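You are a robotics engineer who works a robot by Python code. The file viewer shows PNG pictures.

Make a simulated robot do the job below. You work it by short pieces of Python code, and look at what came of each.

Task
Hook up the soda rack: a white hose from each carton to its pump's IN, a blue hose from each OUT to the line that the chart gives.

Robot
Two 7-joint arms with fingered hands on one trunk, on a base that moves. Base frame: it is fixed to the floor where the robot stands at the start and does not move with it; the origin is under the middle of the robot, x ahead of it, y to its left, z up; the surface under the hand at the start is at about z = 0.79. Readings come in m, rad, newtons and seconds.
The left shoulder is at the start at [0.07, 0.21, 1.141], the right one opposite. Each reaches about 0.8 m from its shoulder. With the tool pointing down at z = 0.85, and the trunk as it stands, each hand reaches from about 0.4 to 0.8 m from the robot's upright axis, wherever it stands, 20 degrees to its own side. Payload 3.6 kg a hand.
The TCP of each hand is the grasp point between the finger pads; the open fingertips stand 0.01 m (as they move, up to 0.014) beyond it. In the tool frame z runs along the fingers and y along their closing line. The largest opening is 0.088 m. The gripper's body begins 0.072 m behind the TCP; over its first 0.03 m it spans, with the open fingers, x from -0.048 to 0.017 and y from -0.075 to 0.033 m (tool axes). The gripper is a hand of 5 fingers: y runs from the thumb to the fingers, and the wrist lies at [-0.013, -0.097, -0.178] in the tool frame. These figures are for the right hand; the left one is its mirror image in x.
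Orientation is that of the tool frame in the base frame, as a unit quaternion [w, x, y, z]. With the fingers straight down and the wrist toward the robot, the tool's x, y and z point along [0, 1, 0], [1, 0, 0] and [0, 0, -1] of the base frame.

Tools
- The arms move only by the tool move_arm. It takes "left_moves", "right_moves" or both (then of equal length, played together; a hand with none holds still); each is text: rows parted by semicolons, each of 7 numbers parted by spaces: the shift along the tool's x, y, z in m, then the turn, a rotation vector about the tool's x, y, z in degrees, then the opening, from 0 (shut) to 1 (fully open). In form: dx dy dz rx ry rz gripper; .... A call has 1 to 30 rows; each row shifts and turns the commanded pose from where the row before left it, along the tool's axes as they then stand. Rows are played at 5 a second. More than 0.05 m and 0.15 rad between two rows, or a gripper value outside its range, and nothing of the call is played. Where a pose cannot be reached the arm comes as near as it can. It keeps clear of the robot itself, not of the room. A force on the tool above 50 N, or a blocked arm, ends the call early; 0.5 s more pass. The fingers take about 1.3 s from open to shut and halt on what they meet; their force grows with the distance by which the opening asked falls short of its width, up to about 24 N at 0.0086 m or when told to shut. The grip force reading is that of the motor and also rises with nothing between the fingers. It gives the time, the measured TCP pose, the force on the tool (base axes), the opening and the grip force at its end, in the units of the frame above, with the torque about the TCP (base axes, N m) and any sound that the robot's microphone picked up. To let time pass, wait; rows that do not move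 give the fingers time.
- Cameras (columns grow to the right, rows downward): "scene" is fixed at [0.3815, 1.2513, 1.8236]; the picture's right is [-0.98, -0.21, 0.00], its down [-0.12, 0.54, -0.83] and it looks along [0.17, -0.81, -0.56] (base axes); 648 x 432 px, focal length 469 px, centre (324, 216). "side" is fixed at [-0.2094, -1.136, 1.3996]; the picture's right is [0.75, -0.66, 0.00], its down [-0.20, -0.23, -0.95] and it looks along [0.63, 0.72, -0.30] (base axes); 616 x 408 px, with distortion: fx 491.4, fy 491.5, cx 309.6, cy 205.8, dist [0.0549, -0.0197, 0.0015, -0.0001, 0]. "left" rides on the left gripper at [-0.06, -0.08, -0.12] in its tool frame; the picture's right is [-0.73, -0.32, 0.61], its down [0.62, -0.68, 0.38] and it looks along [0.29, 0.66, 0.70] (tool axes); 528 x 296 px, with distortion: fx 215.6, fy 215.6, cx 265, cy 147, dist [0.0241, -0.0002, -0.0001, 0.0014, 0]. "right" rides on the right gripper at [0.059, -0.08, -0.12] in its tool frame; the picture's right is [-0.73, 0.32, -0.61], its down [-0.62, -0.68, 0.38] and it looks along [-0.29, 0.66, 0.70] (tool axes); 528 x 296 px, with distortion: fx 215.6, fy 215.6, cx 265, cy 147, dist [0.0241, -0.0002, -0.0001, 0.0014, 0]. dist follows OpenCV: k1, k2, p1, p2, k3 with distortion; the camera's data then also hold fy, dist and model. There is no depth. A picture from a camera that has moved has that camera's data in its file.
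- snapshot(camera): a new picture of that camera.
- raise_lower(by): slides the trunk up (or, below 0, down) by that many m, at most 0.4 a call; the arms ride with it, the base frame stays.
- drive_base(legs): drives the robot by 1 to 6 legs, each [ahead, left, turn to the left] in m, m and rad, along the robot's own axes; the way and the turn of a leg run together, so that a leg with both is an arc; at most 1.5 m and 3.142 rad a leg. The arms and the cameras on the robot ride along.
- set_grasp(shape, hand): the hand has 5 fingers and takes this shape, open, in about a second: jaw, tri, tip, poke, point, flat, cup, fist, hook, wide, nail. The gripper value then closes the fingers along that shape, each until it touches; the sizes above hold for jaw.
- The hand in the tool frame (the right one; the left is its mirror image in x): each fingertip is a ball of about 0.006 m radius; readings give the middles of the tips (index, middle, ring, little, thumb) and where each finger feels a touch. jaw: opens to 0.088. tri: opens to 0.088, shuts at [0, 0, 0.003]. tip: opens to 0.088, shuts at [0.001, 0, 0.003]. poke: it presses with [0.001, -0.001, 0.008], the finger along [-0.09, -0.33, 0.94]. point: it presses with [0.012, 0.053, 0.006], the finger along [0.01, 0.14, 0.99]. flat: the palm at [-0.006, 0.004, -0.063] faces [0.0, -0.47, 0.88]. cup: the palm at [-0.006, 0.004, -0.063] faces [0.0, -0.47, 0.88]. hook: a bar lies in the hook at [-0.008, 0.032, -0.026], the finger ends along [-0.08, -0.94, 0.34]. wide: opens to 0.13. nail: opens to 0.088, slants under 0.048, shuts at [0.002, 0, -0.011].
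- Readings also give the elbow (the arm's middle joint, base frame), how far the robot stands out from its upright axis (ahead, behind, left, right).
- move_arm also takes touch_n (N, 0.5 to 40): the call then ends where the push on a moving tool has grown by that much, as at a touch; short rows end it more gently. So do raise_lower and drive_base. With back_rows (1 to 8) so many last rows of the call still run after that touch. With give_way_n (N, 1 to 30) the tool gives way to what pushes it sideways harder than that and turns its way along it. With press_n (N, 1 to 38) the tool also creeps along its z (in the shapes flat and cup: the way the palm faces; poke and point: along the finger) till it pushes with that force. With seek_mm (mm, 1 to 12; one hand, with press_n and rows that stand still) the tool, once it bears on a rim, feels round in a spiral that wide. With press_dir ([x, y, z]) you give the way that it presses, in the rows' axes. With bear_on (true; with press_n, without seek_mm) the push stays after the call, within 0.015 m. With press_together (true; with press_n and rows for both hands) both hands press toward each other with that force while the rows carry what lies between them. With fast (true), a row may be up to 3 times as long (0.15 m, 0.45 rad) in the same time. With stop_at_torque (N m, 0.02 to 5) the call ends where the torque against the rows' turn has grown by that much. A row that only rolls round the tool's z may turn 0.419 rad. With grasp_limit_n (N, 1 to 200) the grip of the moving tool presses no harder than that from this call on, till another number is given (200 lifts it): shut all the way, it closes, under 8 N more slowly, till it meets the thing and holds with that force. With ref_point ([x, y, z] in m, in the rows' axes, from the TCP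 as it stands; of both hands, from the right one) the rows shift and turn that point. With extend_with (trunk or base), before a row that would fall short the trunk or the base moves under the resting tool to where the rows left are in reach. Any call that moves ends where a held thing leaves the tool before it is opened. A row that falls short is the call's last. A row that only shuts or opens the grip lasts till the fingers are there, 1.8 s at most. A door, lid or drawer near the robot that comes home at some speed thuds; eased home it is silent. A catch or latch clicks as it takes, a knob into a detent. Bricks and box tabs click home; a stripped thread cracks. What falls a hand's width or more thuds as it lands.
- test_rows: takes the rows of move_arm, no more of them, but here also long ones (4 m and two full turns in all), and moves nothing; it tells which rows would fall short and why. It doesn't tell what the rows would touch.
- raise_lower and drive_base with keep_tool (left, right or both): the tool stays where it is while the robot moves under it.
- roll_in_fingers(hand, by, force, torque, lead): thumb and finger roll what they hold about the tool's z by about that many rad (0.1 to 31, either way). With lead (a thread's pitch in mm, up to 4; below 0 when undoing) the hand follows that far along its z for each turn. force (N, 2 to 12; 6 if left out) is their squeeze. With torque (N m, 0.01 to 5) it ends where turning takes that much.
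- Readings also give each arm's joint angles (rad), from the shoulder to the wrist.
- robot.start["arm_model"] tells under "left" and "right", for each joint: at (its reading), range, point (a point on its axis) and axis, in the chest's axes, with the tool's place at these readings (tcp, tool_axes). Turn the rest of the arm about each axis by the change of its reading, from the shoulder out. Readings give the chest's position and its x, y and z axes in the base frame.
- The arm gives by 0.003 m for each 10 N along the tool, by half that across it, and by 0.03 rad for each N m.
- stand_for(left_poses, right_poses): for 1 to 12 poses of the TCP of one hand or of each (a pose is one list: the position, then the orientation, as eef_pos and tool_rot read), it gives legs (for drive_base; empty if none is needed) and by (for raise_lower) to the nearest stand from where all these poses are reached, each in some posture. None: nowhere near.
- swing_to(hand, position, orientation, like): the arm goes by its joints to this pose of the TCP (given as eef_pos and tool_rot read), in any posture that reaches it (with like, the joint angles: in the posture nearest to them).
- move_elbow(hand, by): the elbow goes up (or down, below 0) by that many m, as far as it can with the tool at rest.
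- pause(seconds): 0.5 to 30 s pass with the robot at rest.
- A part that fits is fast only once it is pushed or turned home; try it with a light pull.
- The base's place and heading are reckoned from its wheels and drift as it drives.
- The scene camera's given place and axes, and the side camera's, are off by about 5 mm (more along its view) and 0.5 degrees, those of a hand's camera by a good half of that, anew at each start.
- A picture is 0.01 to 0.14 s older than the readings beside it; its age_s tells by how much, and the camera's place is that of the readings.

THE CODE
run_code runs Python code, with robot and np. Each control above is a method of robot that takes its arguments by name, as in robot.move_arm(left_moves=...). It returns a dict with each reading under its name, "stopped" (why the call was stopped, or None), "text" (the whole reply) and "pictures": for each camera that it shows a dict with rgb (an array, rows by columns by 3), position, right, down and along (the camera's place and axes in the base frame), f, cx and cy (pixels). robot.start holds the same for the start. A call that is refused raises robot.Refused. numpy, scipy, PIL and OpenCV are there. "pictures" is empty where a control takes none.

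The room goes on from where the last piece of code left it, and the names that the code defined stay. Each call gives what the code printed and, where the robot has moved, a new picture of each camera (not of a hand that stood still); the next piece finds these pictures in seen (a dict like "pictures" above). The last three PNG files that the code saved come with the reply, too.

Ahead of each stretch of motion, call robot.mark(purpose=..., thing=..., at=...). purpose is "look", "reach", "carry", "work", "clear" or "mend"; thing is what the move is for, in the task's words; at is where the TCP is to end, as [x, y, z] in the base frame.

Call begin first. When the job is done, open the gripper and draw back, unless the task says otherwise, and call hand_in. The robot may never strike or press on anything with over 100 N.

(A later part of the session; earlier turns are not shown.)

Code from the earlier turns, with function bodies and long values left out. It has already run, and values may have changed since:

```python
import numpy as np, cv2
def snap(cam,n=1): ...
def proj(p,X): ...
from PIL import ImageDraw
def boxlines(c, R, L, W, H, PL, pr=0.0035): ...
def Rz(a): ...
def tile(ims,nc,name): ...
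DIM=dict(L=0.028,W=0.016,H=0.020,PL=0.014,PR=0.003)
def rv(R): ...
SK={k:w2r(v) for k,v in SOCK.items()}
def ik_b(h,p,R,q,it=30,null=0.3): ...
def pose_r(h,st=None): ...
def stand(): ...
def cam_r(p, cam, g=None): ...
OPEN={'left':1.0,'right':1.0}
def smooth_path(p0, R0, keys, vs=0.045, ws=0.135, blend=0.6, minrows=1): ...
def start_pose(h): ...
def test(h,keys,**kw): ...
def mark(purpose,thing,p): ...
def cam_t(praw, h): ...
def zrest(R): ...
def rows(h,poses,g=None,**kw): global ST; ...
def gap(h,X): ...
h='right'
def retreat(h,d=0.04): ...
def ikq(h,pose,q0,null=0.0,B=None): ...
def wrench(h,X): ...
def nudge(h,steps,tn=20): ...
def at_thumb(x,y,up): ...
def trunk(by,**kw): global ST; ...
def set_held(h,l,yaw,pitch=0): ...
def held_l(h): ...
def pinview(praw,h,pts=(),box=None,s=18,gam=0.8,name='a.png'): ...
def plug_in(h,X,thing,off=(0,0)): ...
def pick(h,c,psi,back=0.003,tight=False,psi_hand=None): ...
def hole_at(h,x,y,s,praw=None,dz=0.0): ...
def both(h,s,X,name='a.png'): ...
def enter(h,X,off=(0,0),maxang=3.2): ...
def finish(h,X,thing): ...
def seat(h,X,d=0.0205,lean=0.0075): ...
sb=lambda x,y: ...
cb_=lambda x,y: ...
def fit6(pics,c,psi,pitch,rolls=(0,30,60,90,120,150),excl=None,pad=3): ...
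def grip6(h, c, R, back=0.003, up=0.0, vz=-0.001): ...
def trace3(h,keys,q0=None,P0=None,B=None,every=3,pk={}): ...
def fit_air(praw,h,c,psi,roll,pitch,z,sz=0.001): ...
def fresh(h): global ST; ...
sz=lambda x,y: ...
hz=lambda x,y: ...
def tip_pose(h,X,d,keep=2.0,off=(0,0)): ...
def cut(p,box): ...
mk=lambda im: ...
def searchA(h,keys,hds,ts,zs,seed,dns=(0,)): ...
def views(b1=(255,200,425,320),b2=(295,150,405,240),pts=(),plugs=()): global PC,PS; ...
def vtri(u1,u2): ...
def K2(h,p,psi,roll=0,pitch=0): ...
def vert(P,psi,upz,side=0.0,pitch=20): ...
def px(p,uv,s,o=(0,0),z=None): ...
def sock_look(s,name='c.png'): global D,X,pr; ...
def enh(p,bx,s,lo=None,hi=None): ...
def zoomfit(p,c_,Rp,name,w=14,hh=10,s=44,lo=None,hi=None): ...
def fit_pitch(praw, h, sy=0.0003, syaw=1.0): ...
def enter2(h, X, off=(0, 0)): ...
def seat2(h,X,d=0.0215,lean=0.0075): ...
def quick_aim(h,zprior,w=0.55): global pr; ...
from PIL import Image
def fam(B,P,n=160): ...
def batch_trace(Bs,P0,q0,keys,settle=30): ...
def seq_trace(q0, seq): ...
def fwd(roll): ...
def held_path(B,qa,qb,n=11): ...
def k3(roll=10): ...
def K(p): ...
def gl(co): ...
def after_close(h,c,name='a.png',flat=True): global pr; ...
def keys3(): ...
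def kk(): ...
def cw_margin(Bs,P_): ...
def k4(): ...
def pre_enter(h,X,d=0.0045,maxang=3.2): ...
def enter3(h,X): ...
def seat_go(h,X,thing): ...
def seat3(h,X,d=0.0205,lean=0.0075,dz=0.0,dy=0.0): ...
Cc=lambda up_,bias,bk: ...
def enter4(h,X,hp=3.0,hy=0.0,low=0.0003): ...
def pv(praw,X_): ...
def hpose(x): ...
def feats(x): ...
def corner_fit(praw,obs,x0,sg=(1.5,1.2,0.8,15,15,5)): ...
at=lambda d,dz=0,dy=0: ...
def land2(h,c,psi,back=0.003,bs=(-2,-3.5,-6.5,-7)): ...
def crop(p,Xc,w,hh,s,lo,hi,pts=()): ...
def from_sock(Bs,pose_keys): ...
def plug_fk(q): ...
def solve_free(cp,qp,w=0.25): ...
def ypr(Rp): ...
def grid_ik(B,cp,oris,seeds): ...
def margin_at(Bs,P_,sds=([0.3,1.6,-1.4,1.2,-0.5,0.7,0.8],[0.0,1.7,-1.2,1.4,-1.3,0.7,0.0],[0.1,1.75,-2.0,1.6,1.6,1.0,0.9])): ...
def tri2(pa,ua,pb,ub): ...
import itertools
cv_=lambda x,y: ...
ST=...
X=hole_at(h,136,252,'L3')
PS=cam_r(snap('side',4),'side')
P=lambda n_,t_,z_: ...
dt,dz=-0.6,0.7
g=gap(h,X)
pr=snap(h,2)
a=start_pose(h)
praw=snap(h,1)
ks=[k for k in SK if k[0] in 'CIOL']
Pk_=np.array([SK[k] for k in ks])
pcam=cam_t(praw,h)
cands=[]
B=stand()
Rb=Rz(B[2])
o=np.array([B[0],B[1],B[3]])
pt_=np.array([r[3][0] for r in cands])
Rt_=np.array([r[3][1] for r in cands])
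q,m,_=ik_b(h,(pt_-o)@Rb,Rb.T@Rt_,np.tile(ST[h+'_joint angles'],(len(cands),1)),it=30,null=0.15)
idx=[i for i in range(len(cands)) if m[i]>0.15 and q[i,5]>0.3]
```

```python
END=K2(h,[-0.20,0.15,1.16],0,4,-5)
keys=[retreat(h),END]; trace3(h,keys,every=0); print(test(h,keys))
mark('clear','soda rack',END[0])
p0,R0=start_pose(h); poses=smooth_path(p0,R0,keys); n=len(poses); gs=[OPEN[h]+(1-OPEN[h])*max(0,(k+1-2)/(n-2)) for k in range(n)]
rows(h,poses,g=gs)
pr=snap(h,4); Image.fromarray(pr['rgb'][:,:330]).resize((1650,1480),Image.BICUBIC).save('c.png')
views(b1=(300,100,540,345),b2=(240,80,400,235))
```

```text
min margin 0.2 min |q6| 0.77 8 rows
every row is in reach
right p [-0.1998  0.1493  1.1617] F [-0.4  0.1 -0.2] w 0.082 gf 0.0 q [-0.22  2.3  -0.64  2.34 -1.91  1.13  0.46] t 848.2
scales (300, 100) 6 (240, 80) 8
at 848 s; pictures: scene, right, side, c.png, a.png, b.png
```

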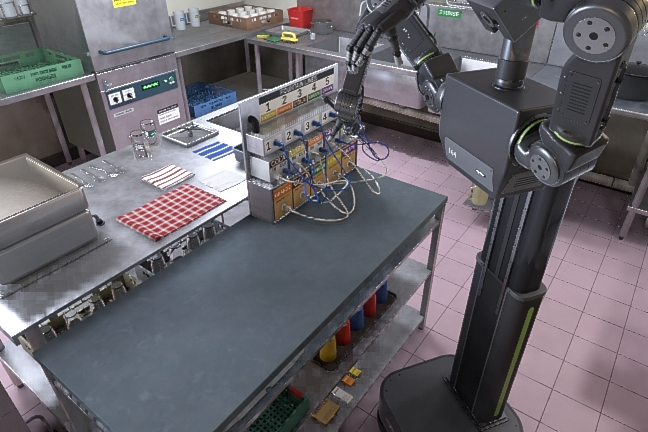

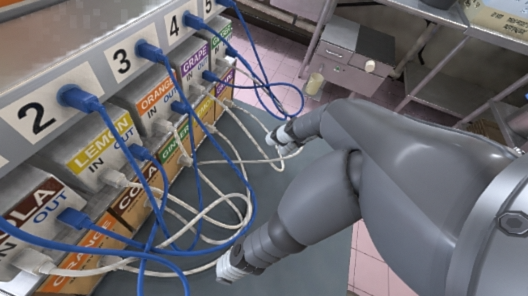

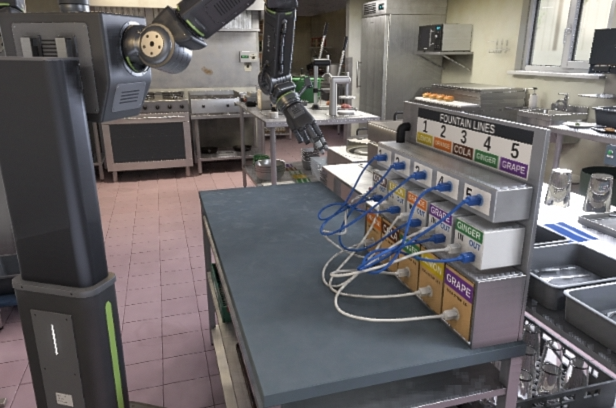

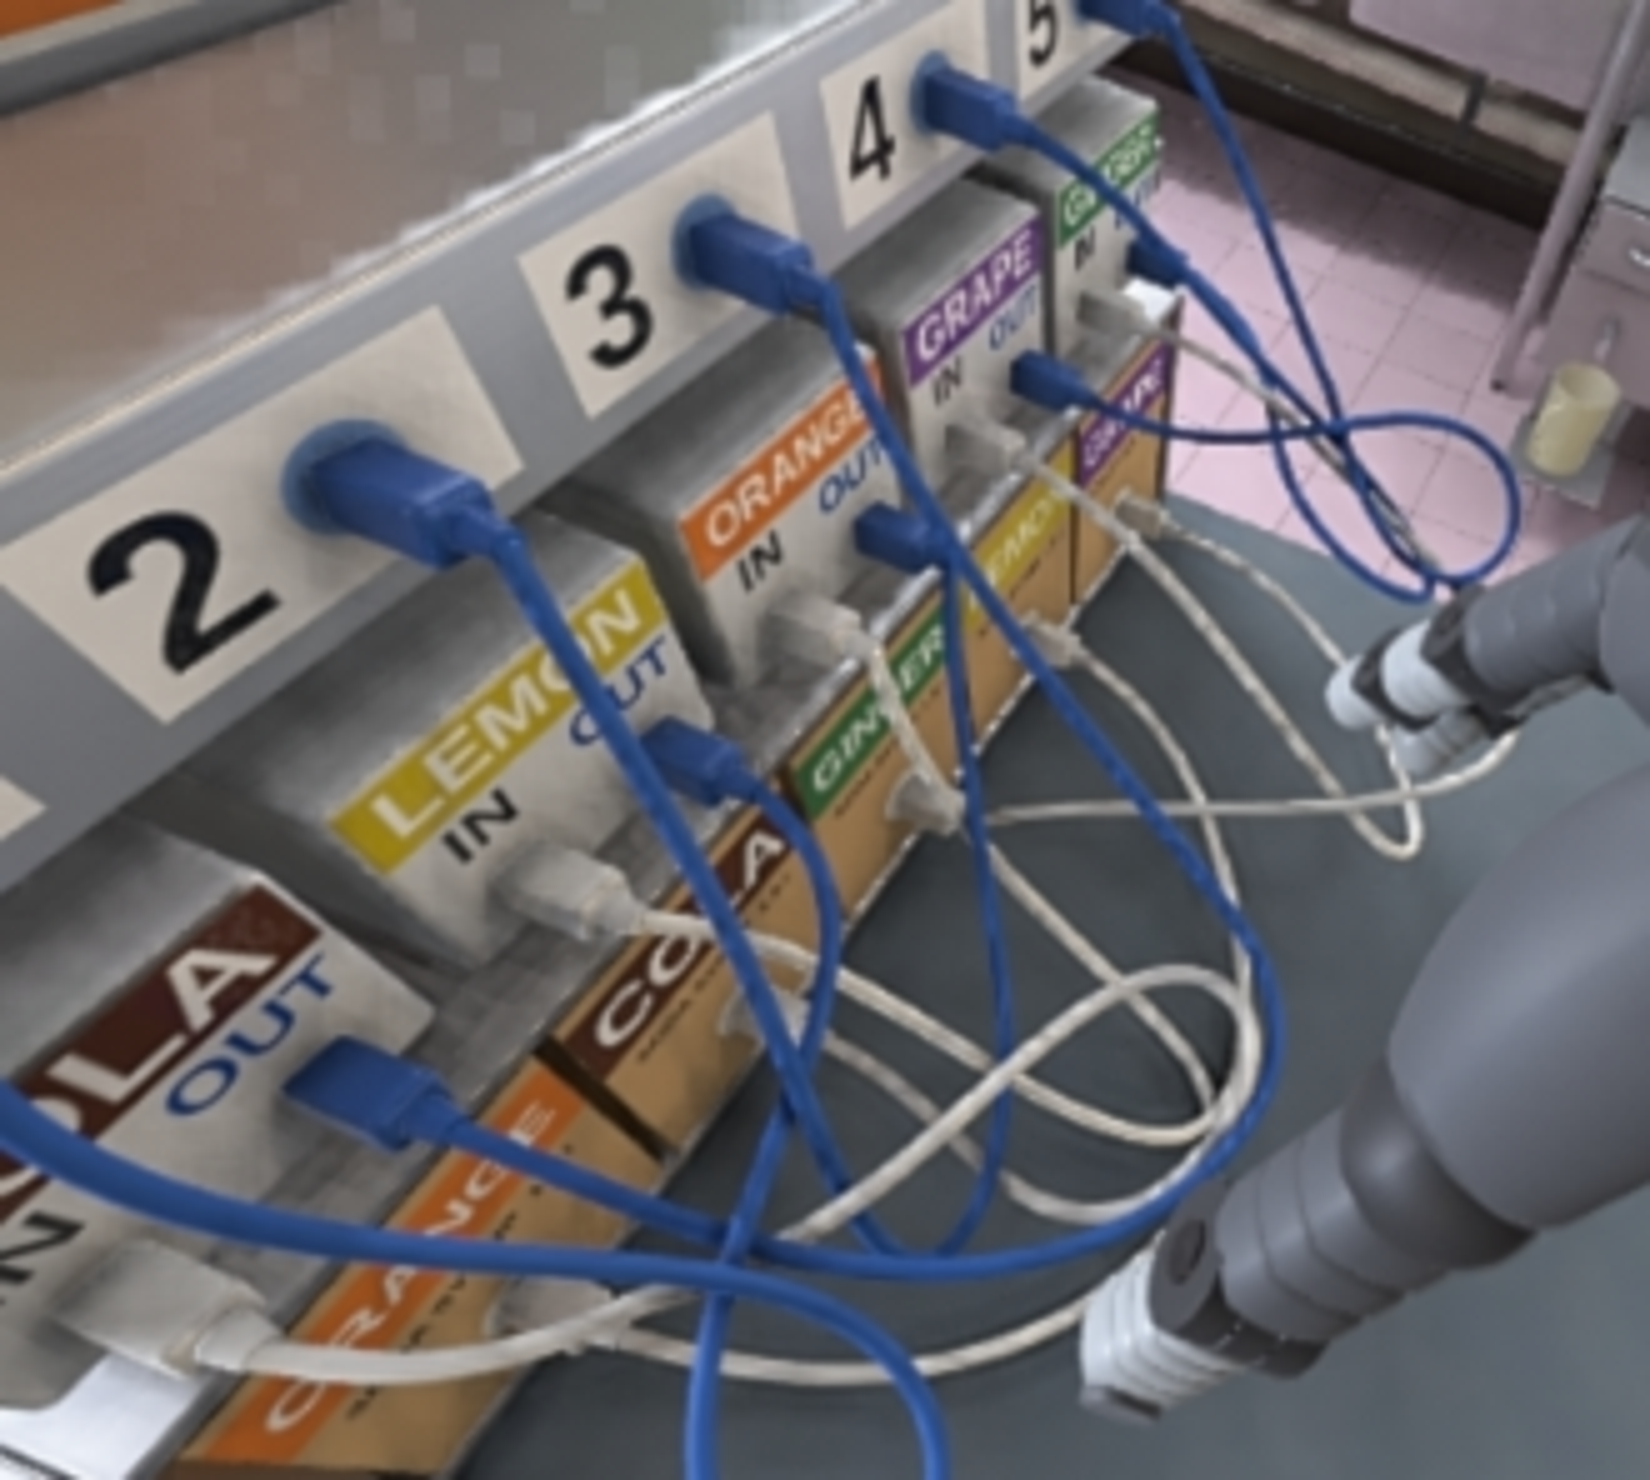

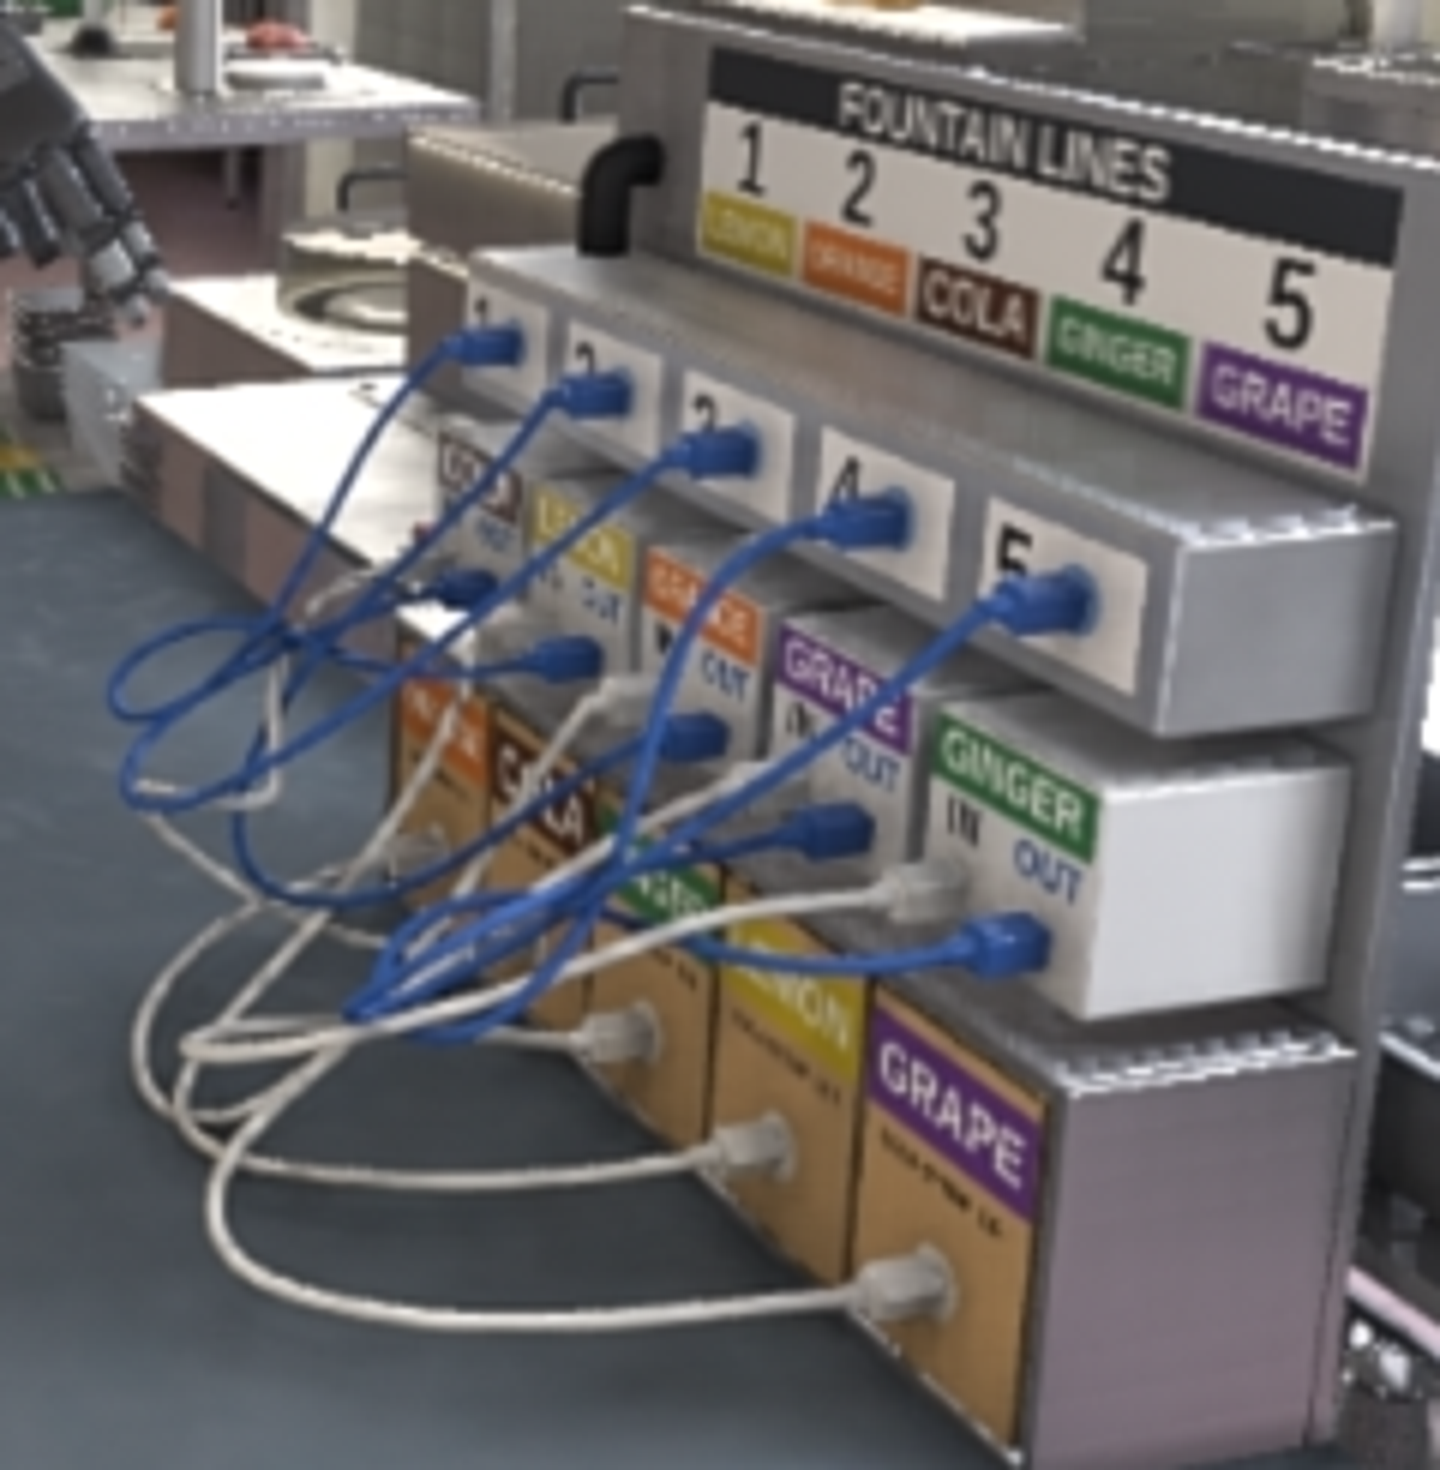

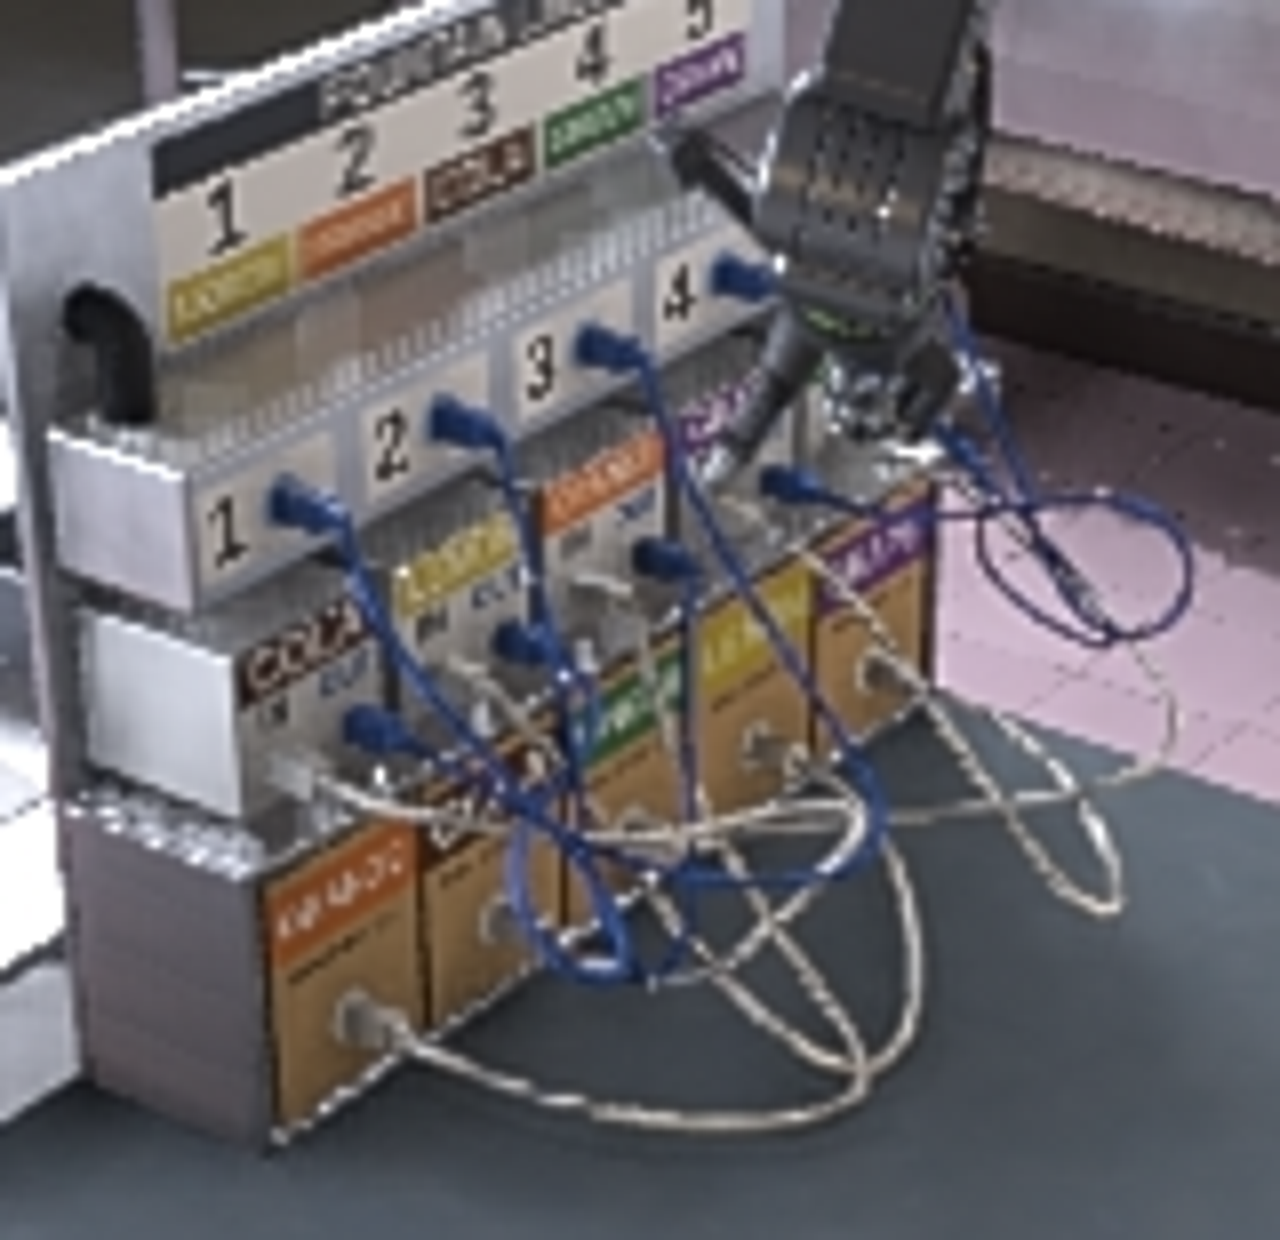

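```python
PH=cam_r(pr,h)
def cell(p,k,size=300):
    c_=SK[k]+[-DIM['L']/2,0,0]; u=proj(p,c_)[0]; dist=np.linalg.norm(c_-p['position']); w=int(max(7,0.030*p['f']/dist)); H_,W_=p['rgb'].shape[:2]
    if not(0<u[0]<W_ and 0<u[1]<H_): return Image.new('RGB',(size,size))
    bx=(int(u[0])-w,int(u[1])-w,int(u[0])+w,int(u[1])+w); i=Image.fromarray(p['rgb']).crop(bx).resize((size,size),Image.BICUBIC); s=size/(2*w); d=ImageDraw.Draw(i)
    for a_,b_ in boxlines(c_,np.eye(3),DIM['L'],DIM['W'],DIM['H'],DIM['PL'],DIM['PR'])[:12]:
        uv=(proj(p,[a_,b_])-bx[:2]+0.5)*s; d.line([tuple(uv[0]),tuple(uv[1])],fill=(255,0,0))
    d.text((4,4),k,fill=(255,255,0)); return i
ks=[r+str(i) for r in 'LOIC' for i in range(1,6)]
tile([cell(PH,k) for k in ks],5,'a.png'); tile([cell(PS,k) for k in ks],5,'b.png')
S0=robot.start['pictures']; tile([Image.fromarray(S0['scene']['rgb']),Image.fromarray(snap('scene',2)['rgb']),Image.fromarray(S0['side']['rgb']).resize((648,432)),Image.fromarray(snap('side',2)['rgb']).resize((648,432))],2,'c.png')
```

```text
at 848 s; pictures: a.png, b.png, c.png
```

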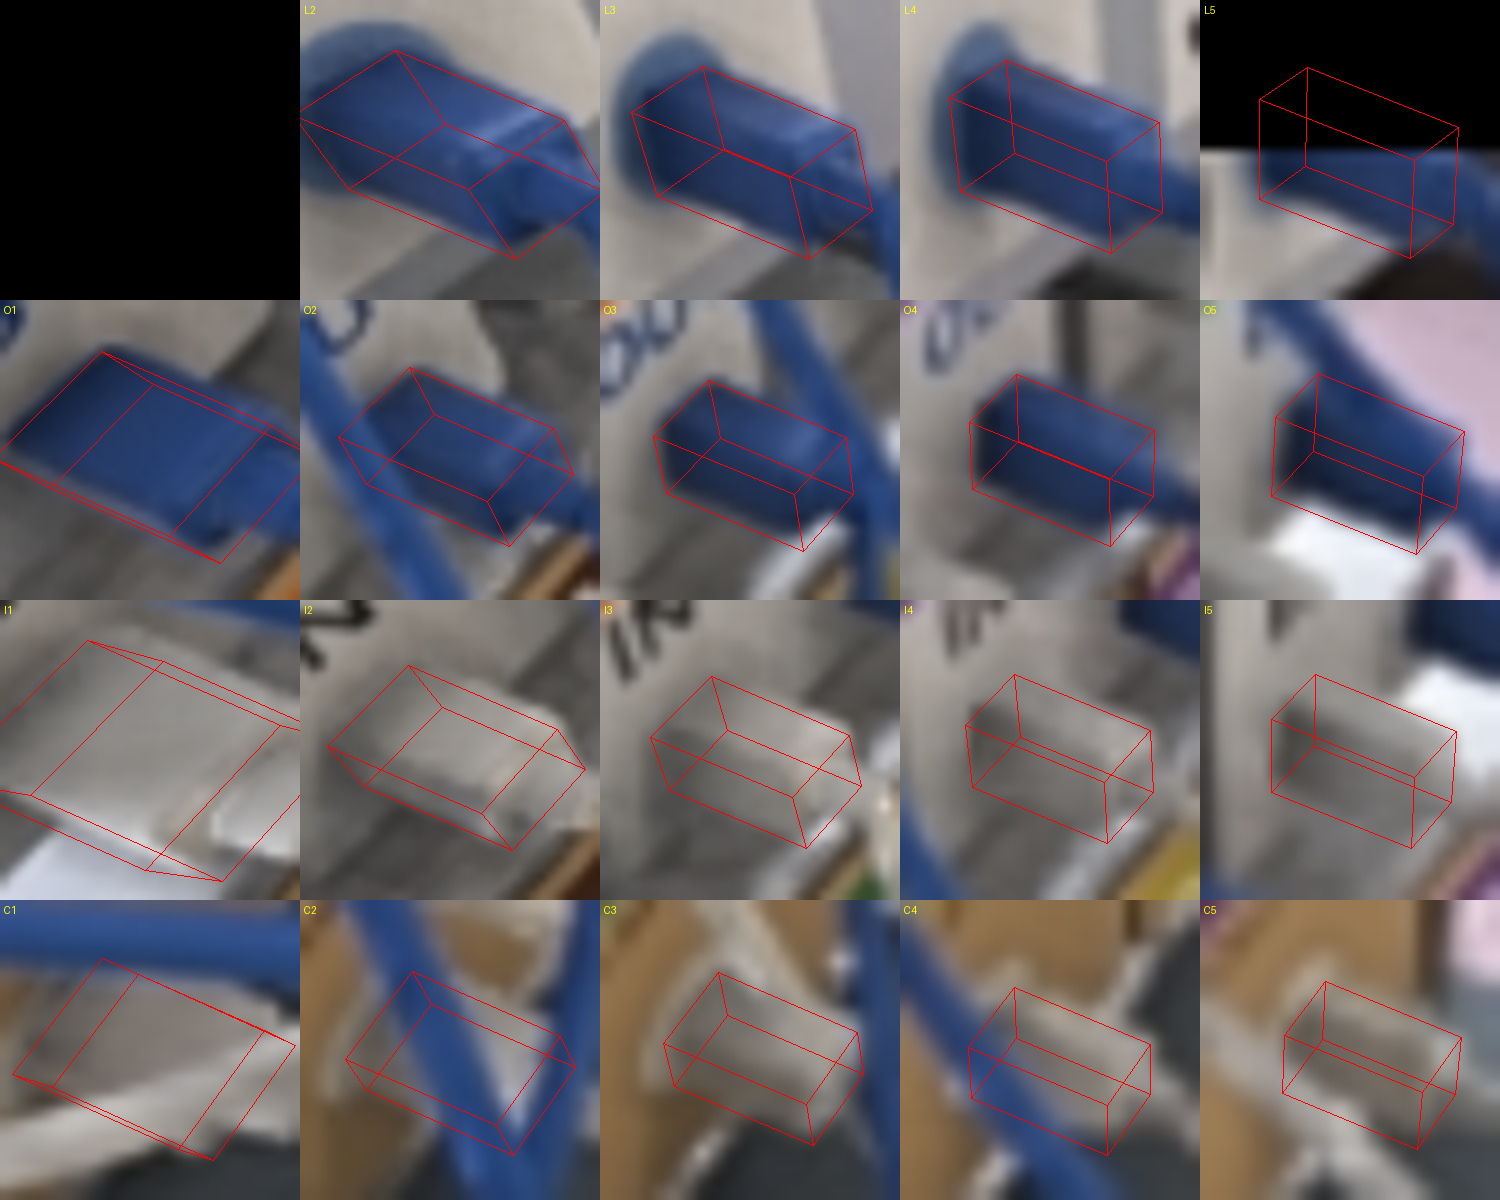

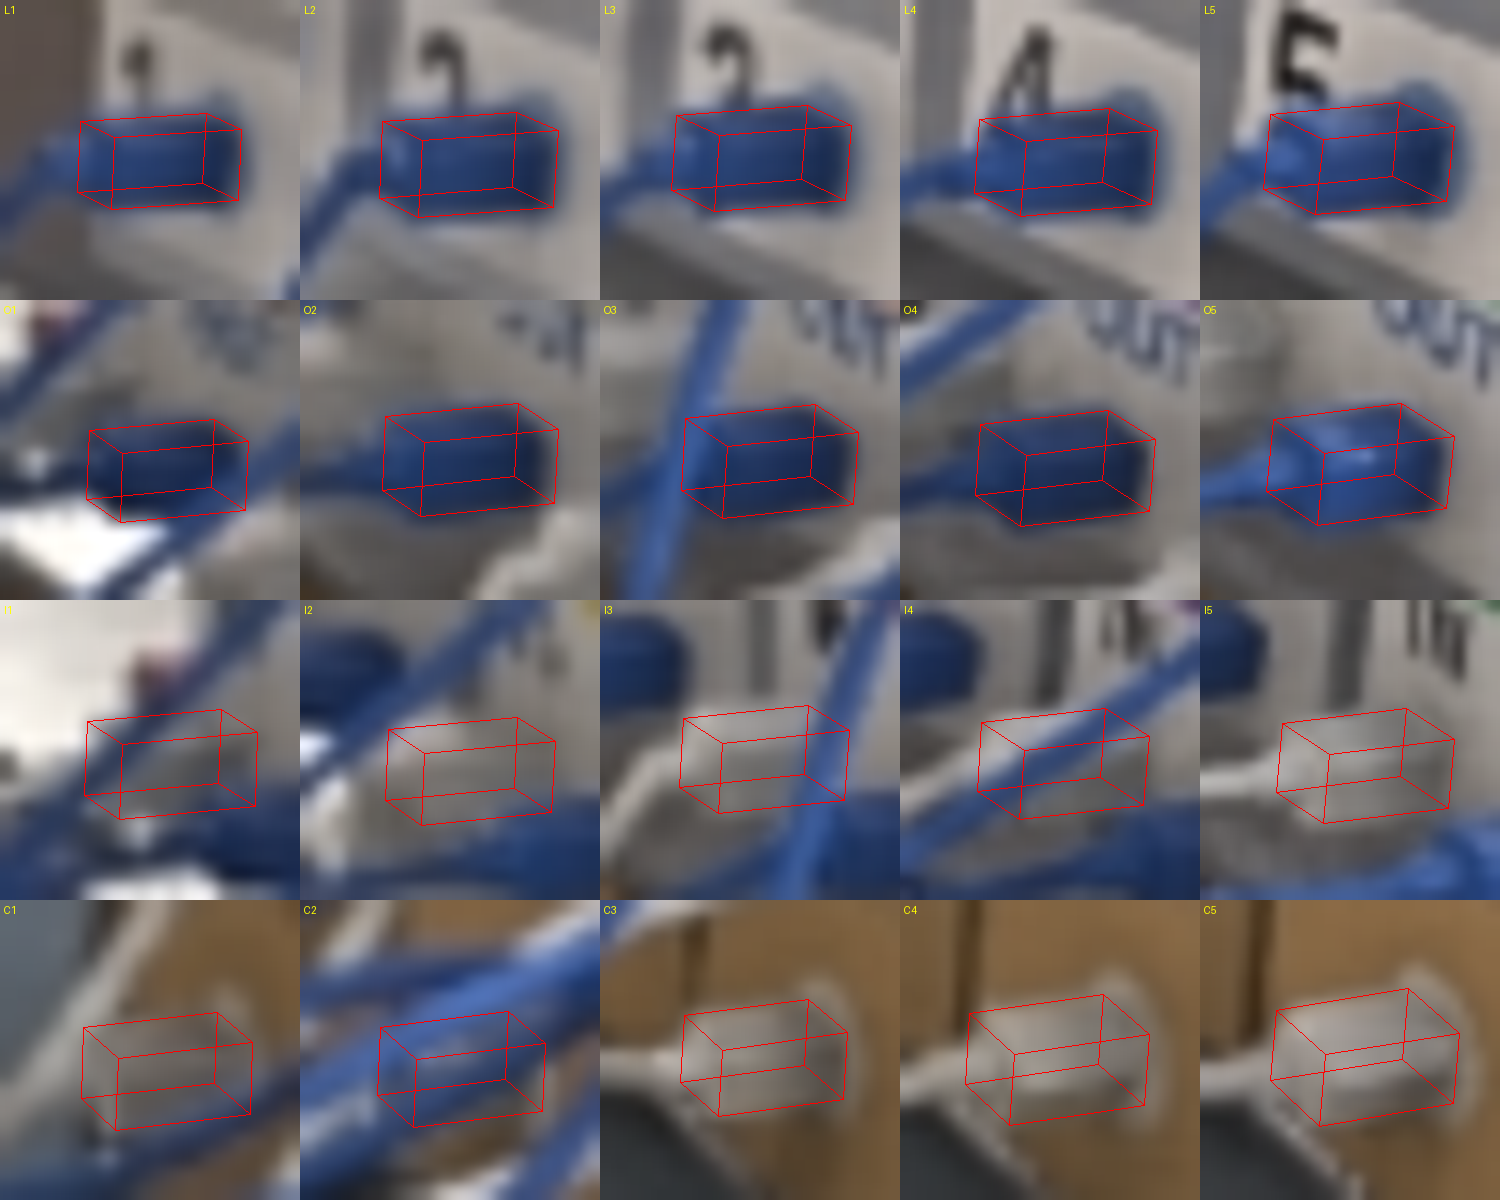

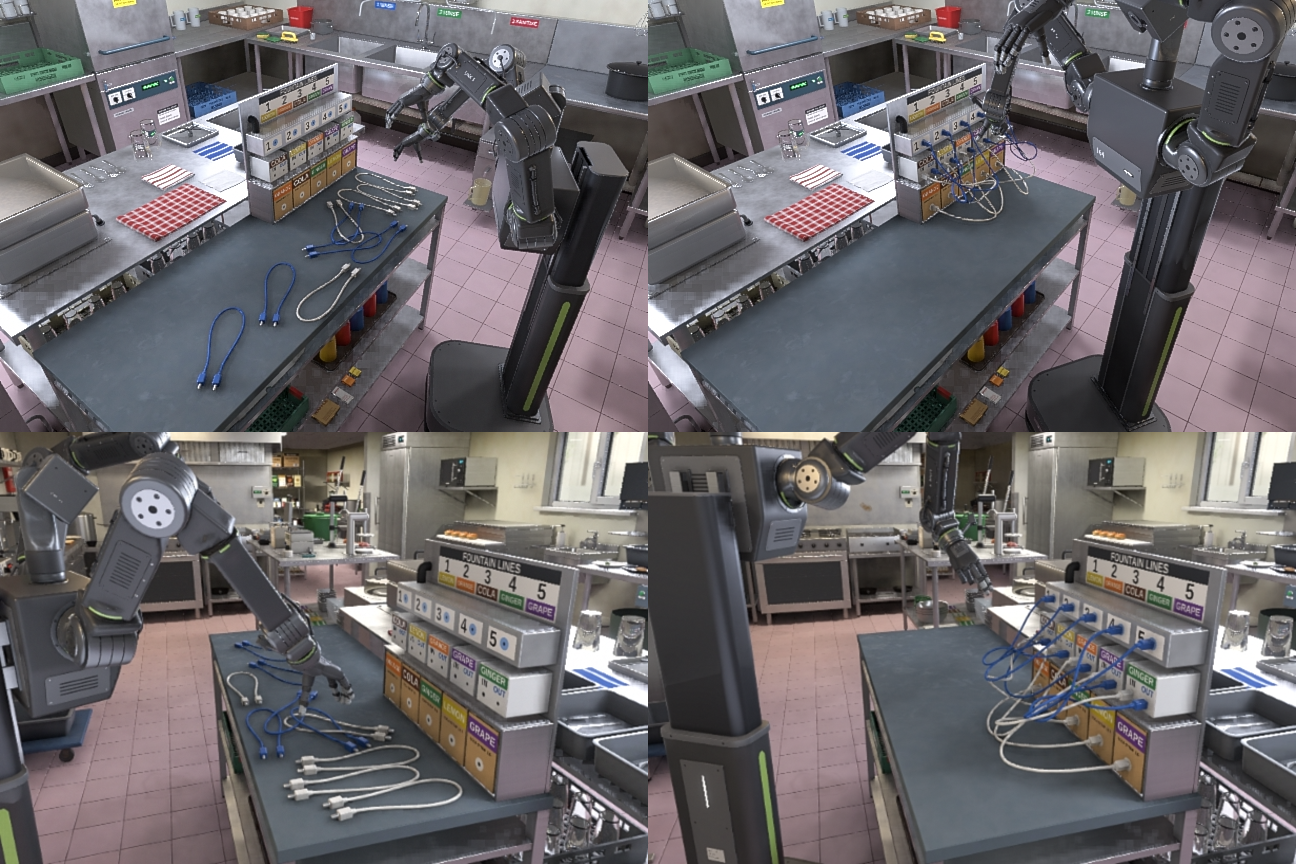

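```python
from PIL import Image
for c in ["scene","side"]:
    r = robot.snapshot(camera=c)
    im = Image.fromarray(r["pictures"][c]["rgb"])
    im = im.resize((im.width*2, im.height*2), Image.LANCZOS)
    im.save(f"final_{c}.png")
print("ok")
```

```text
ok
at 848 s; pictures: final_scene.png, final_side.png
```

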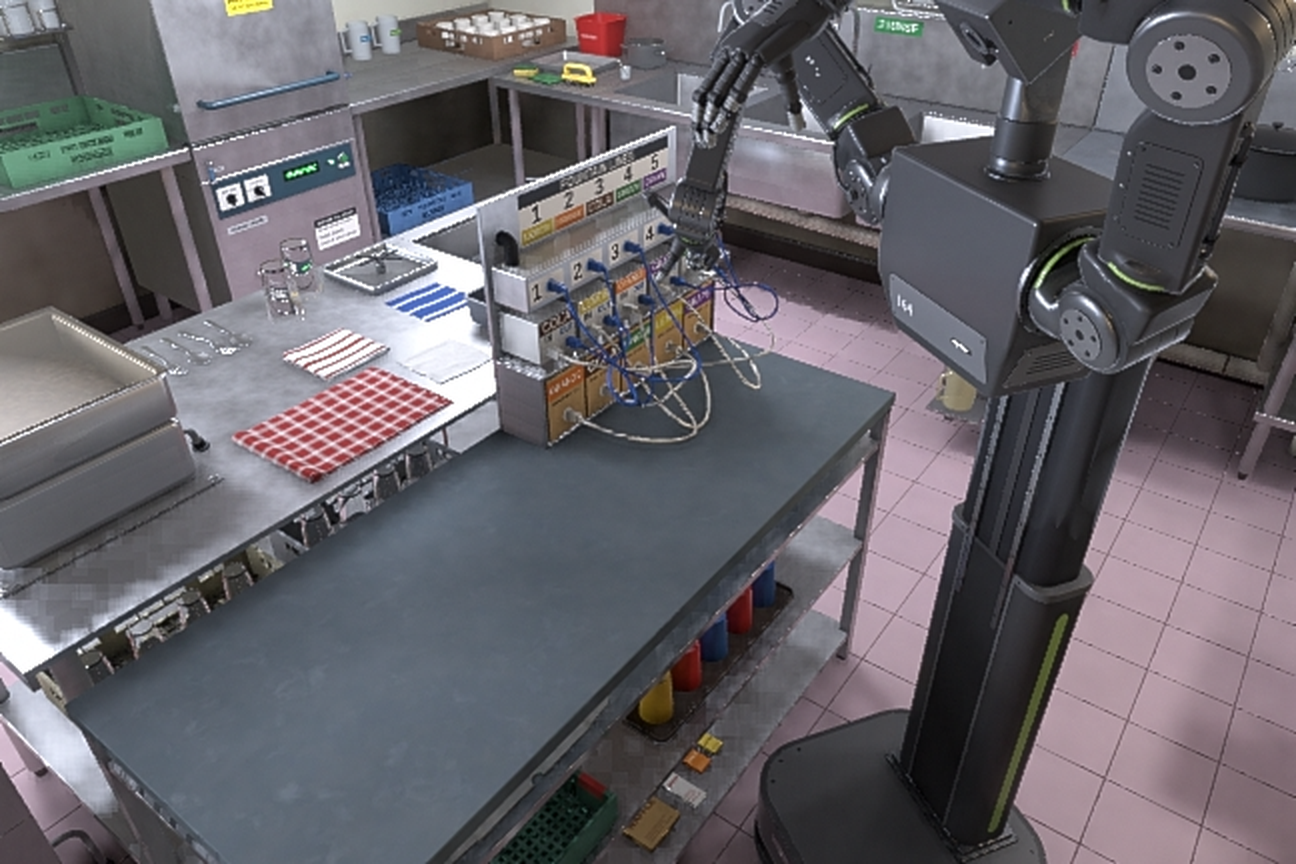

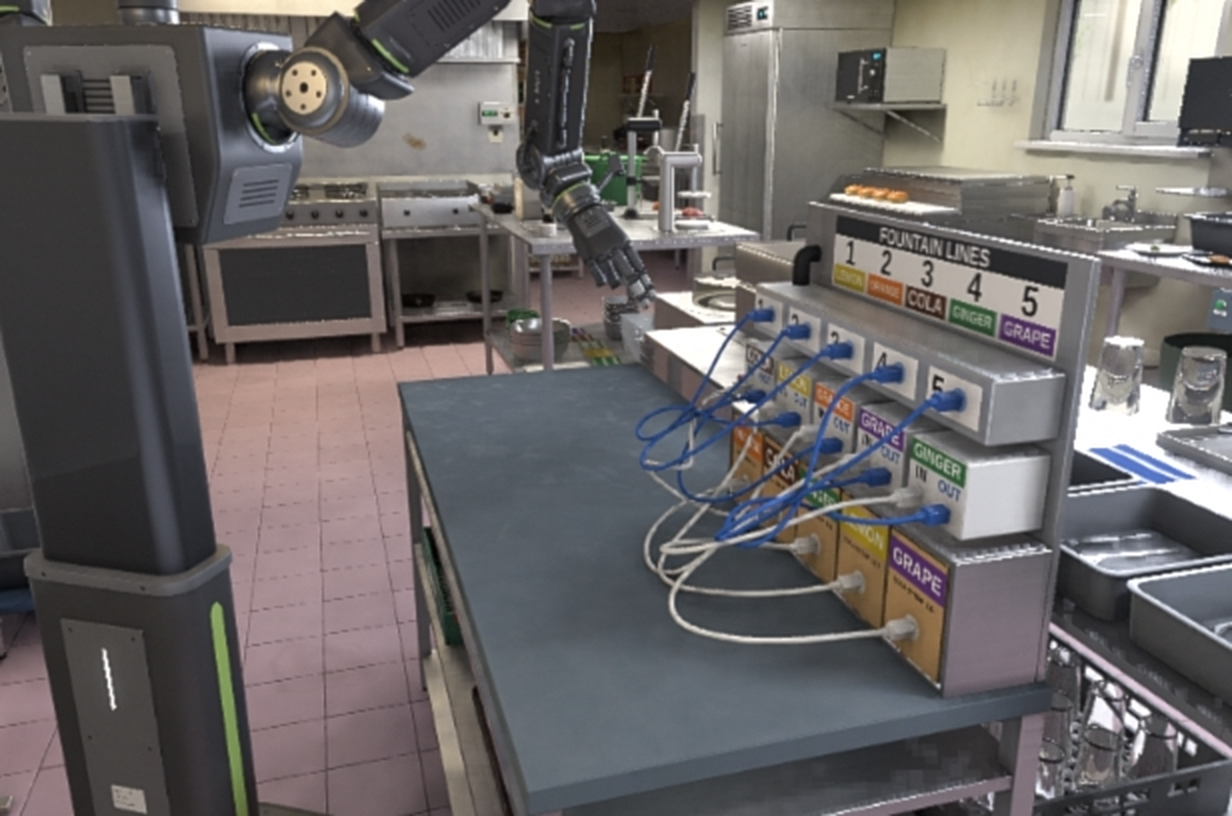

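Request:
hand_in()

```text
Handed in.
```

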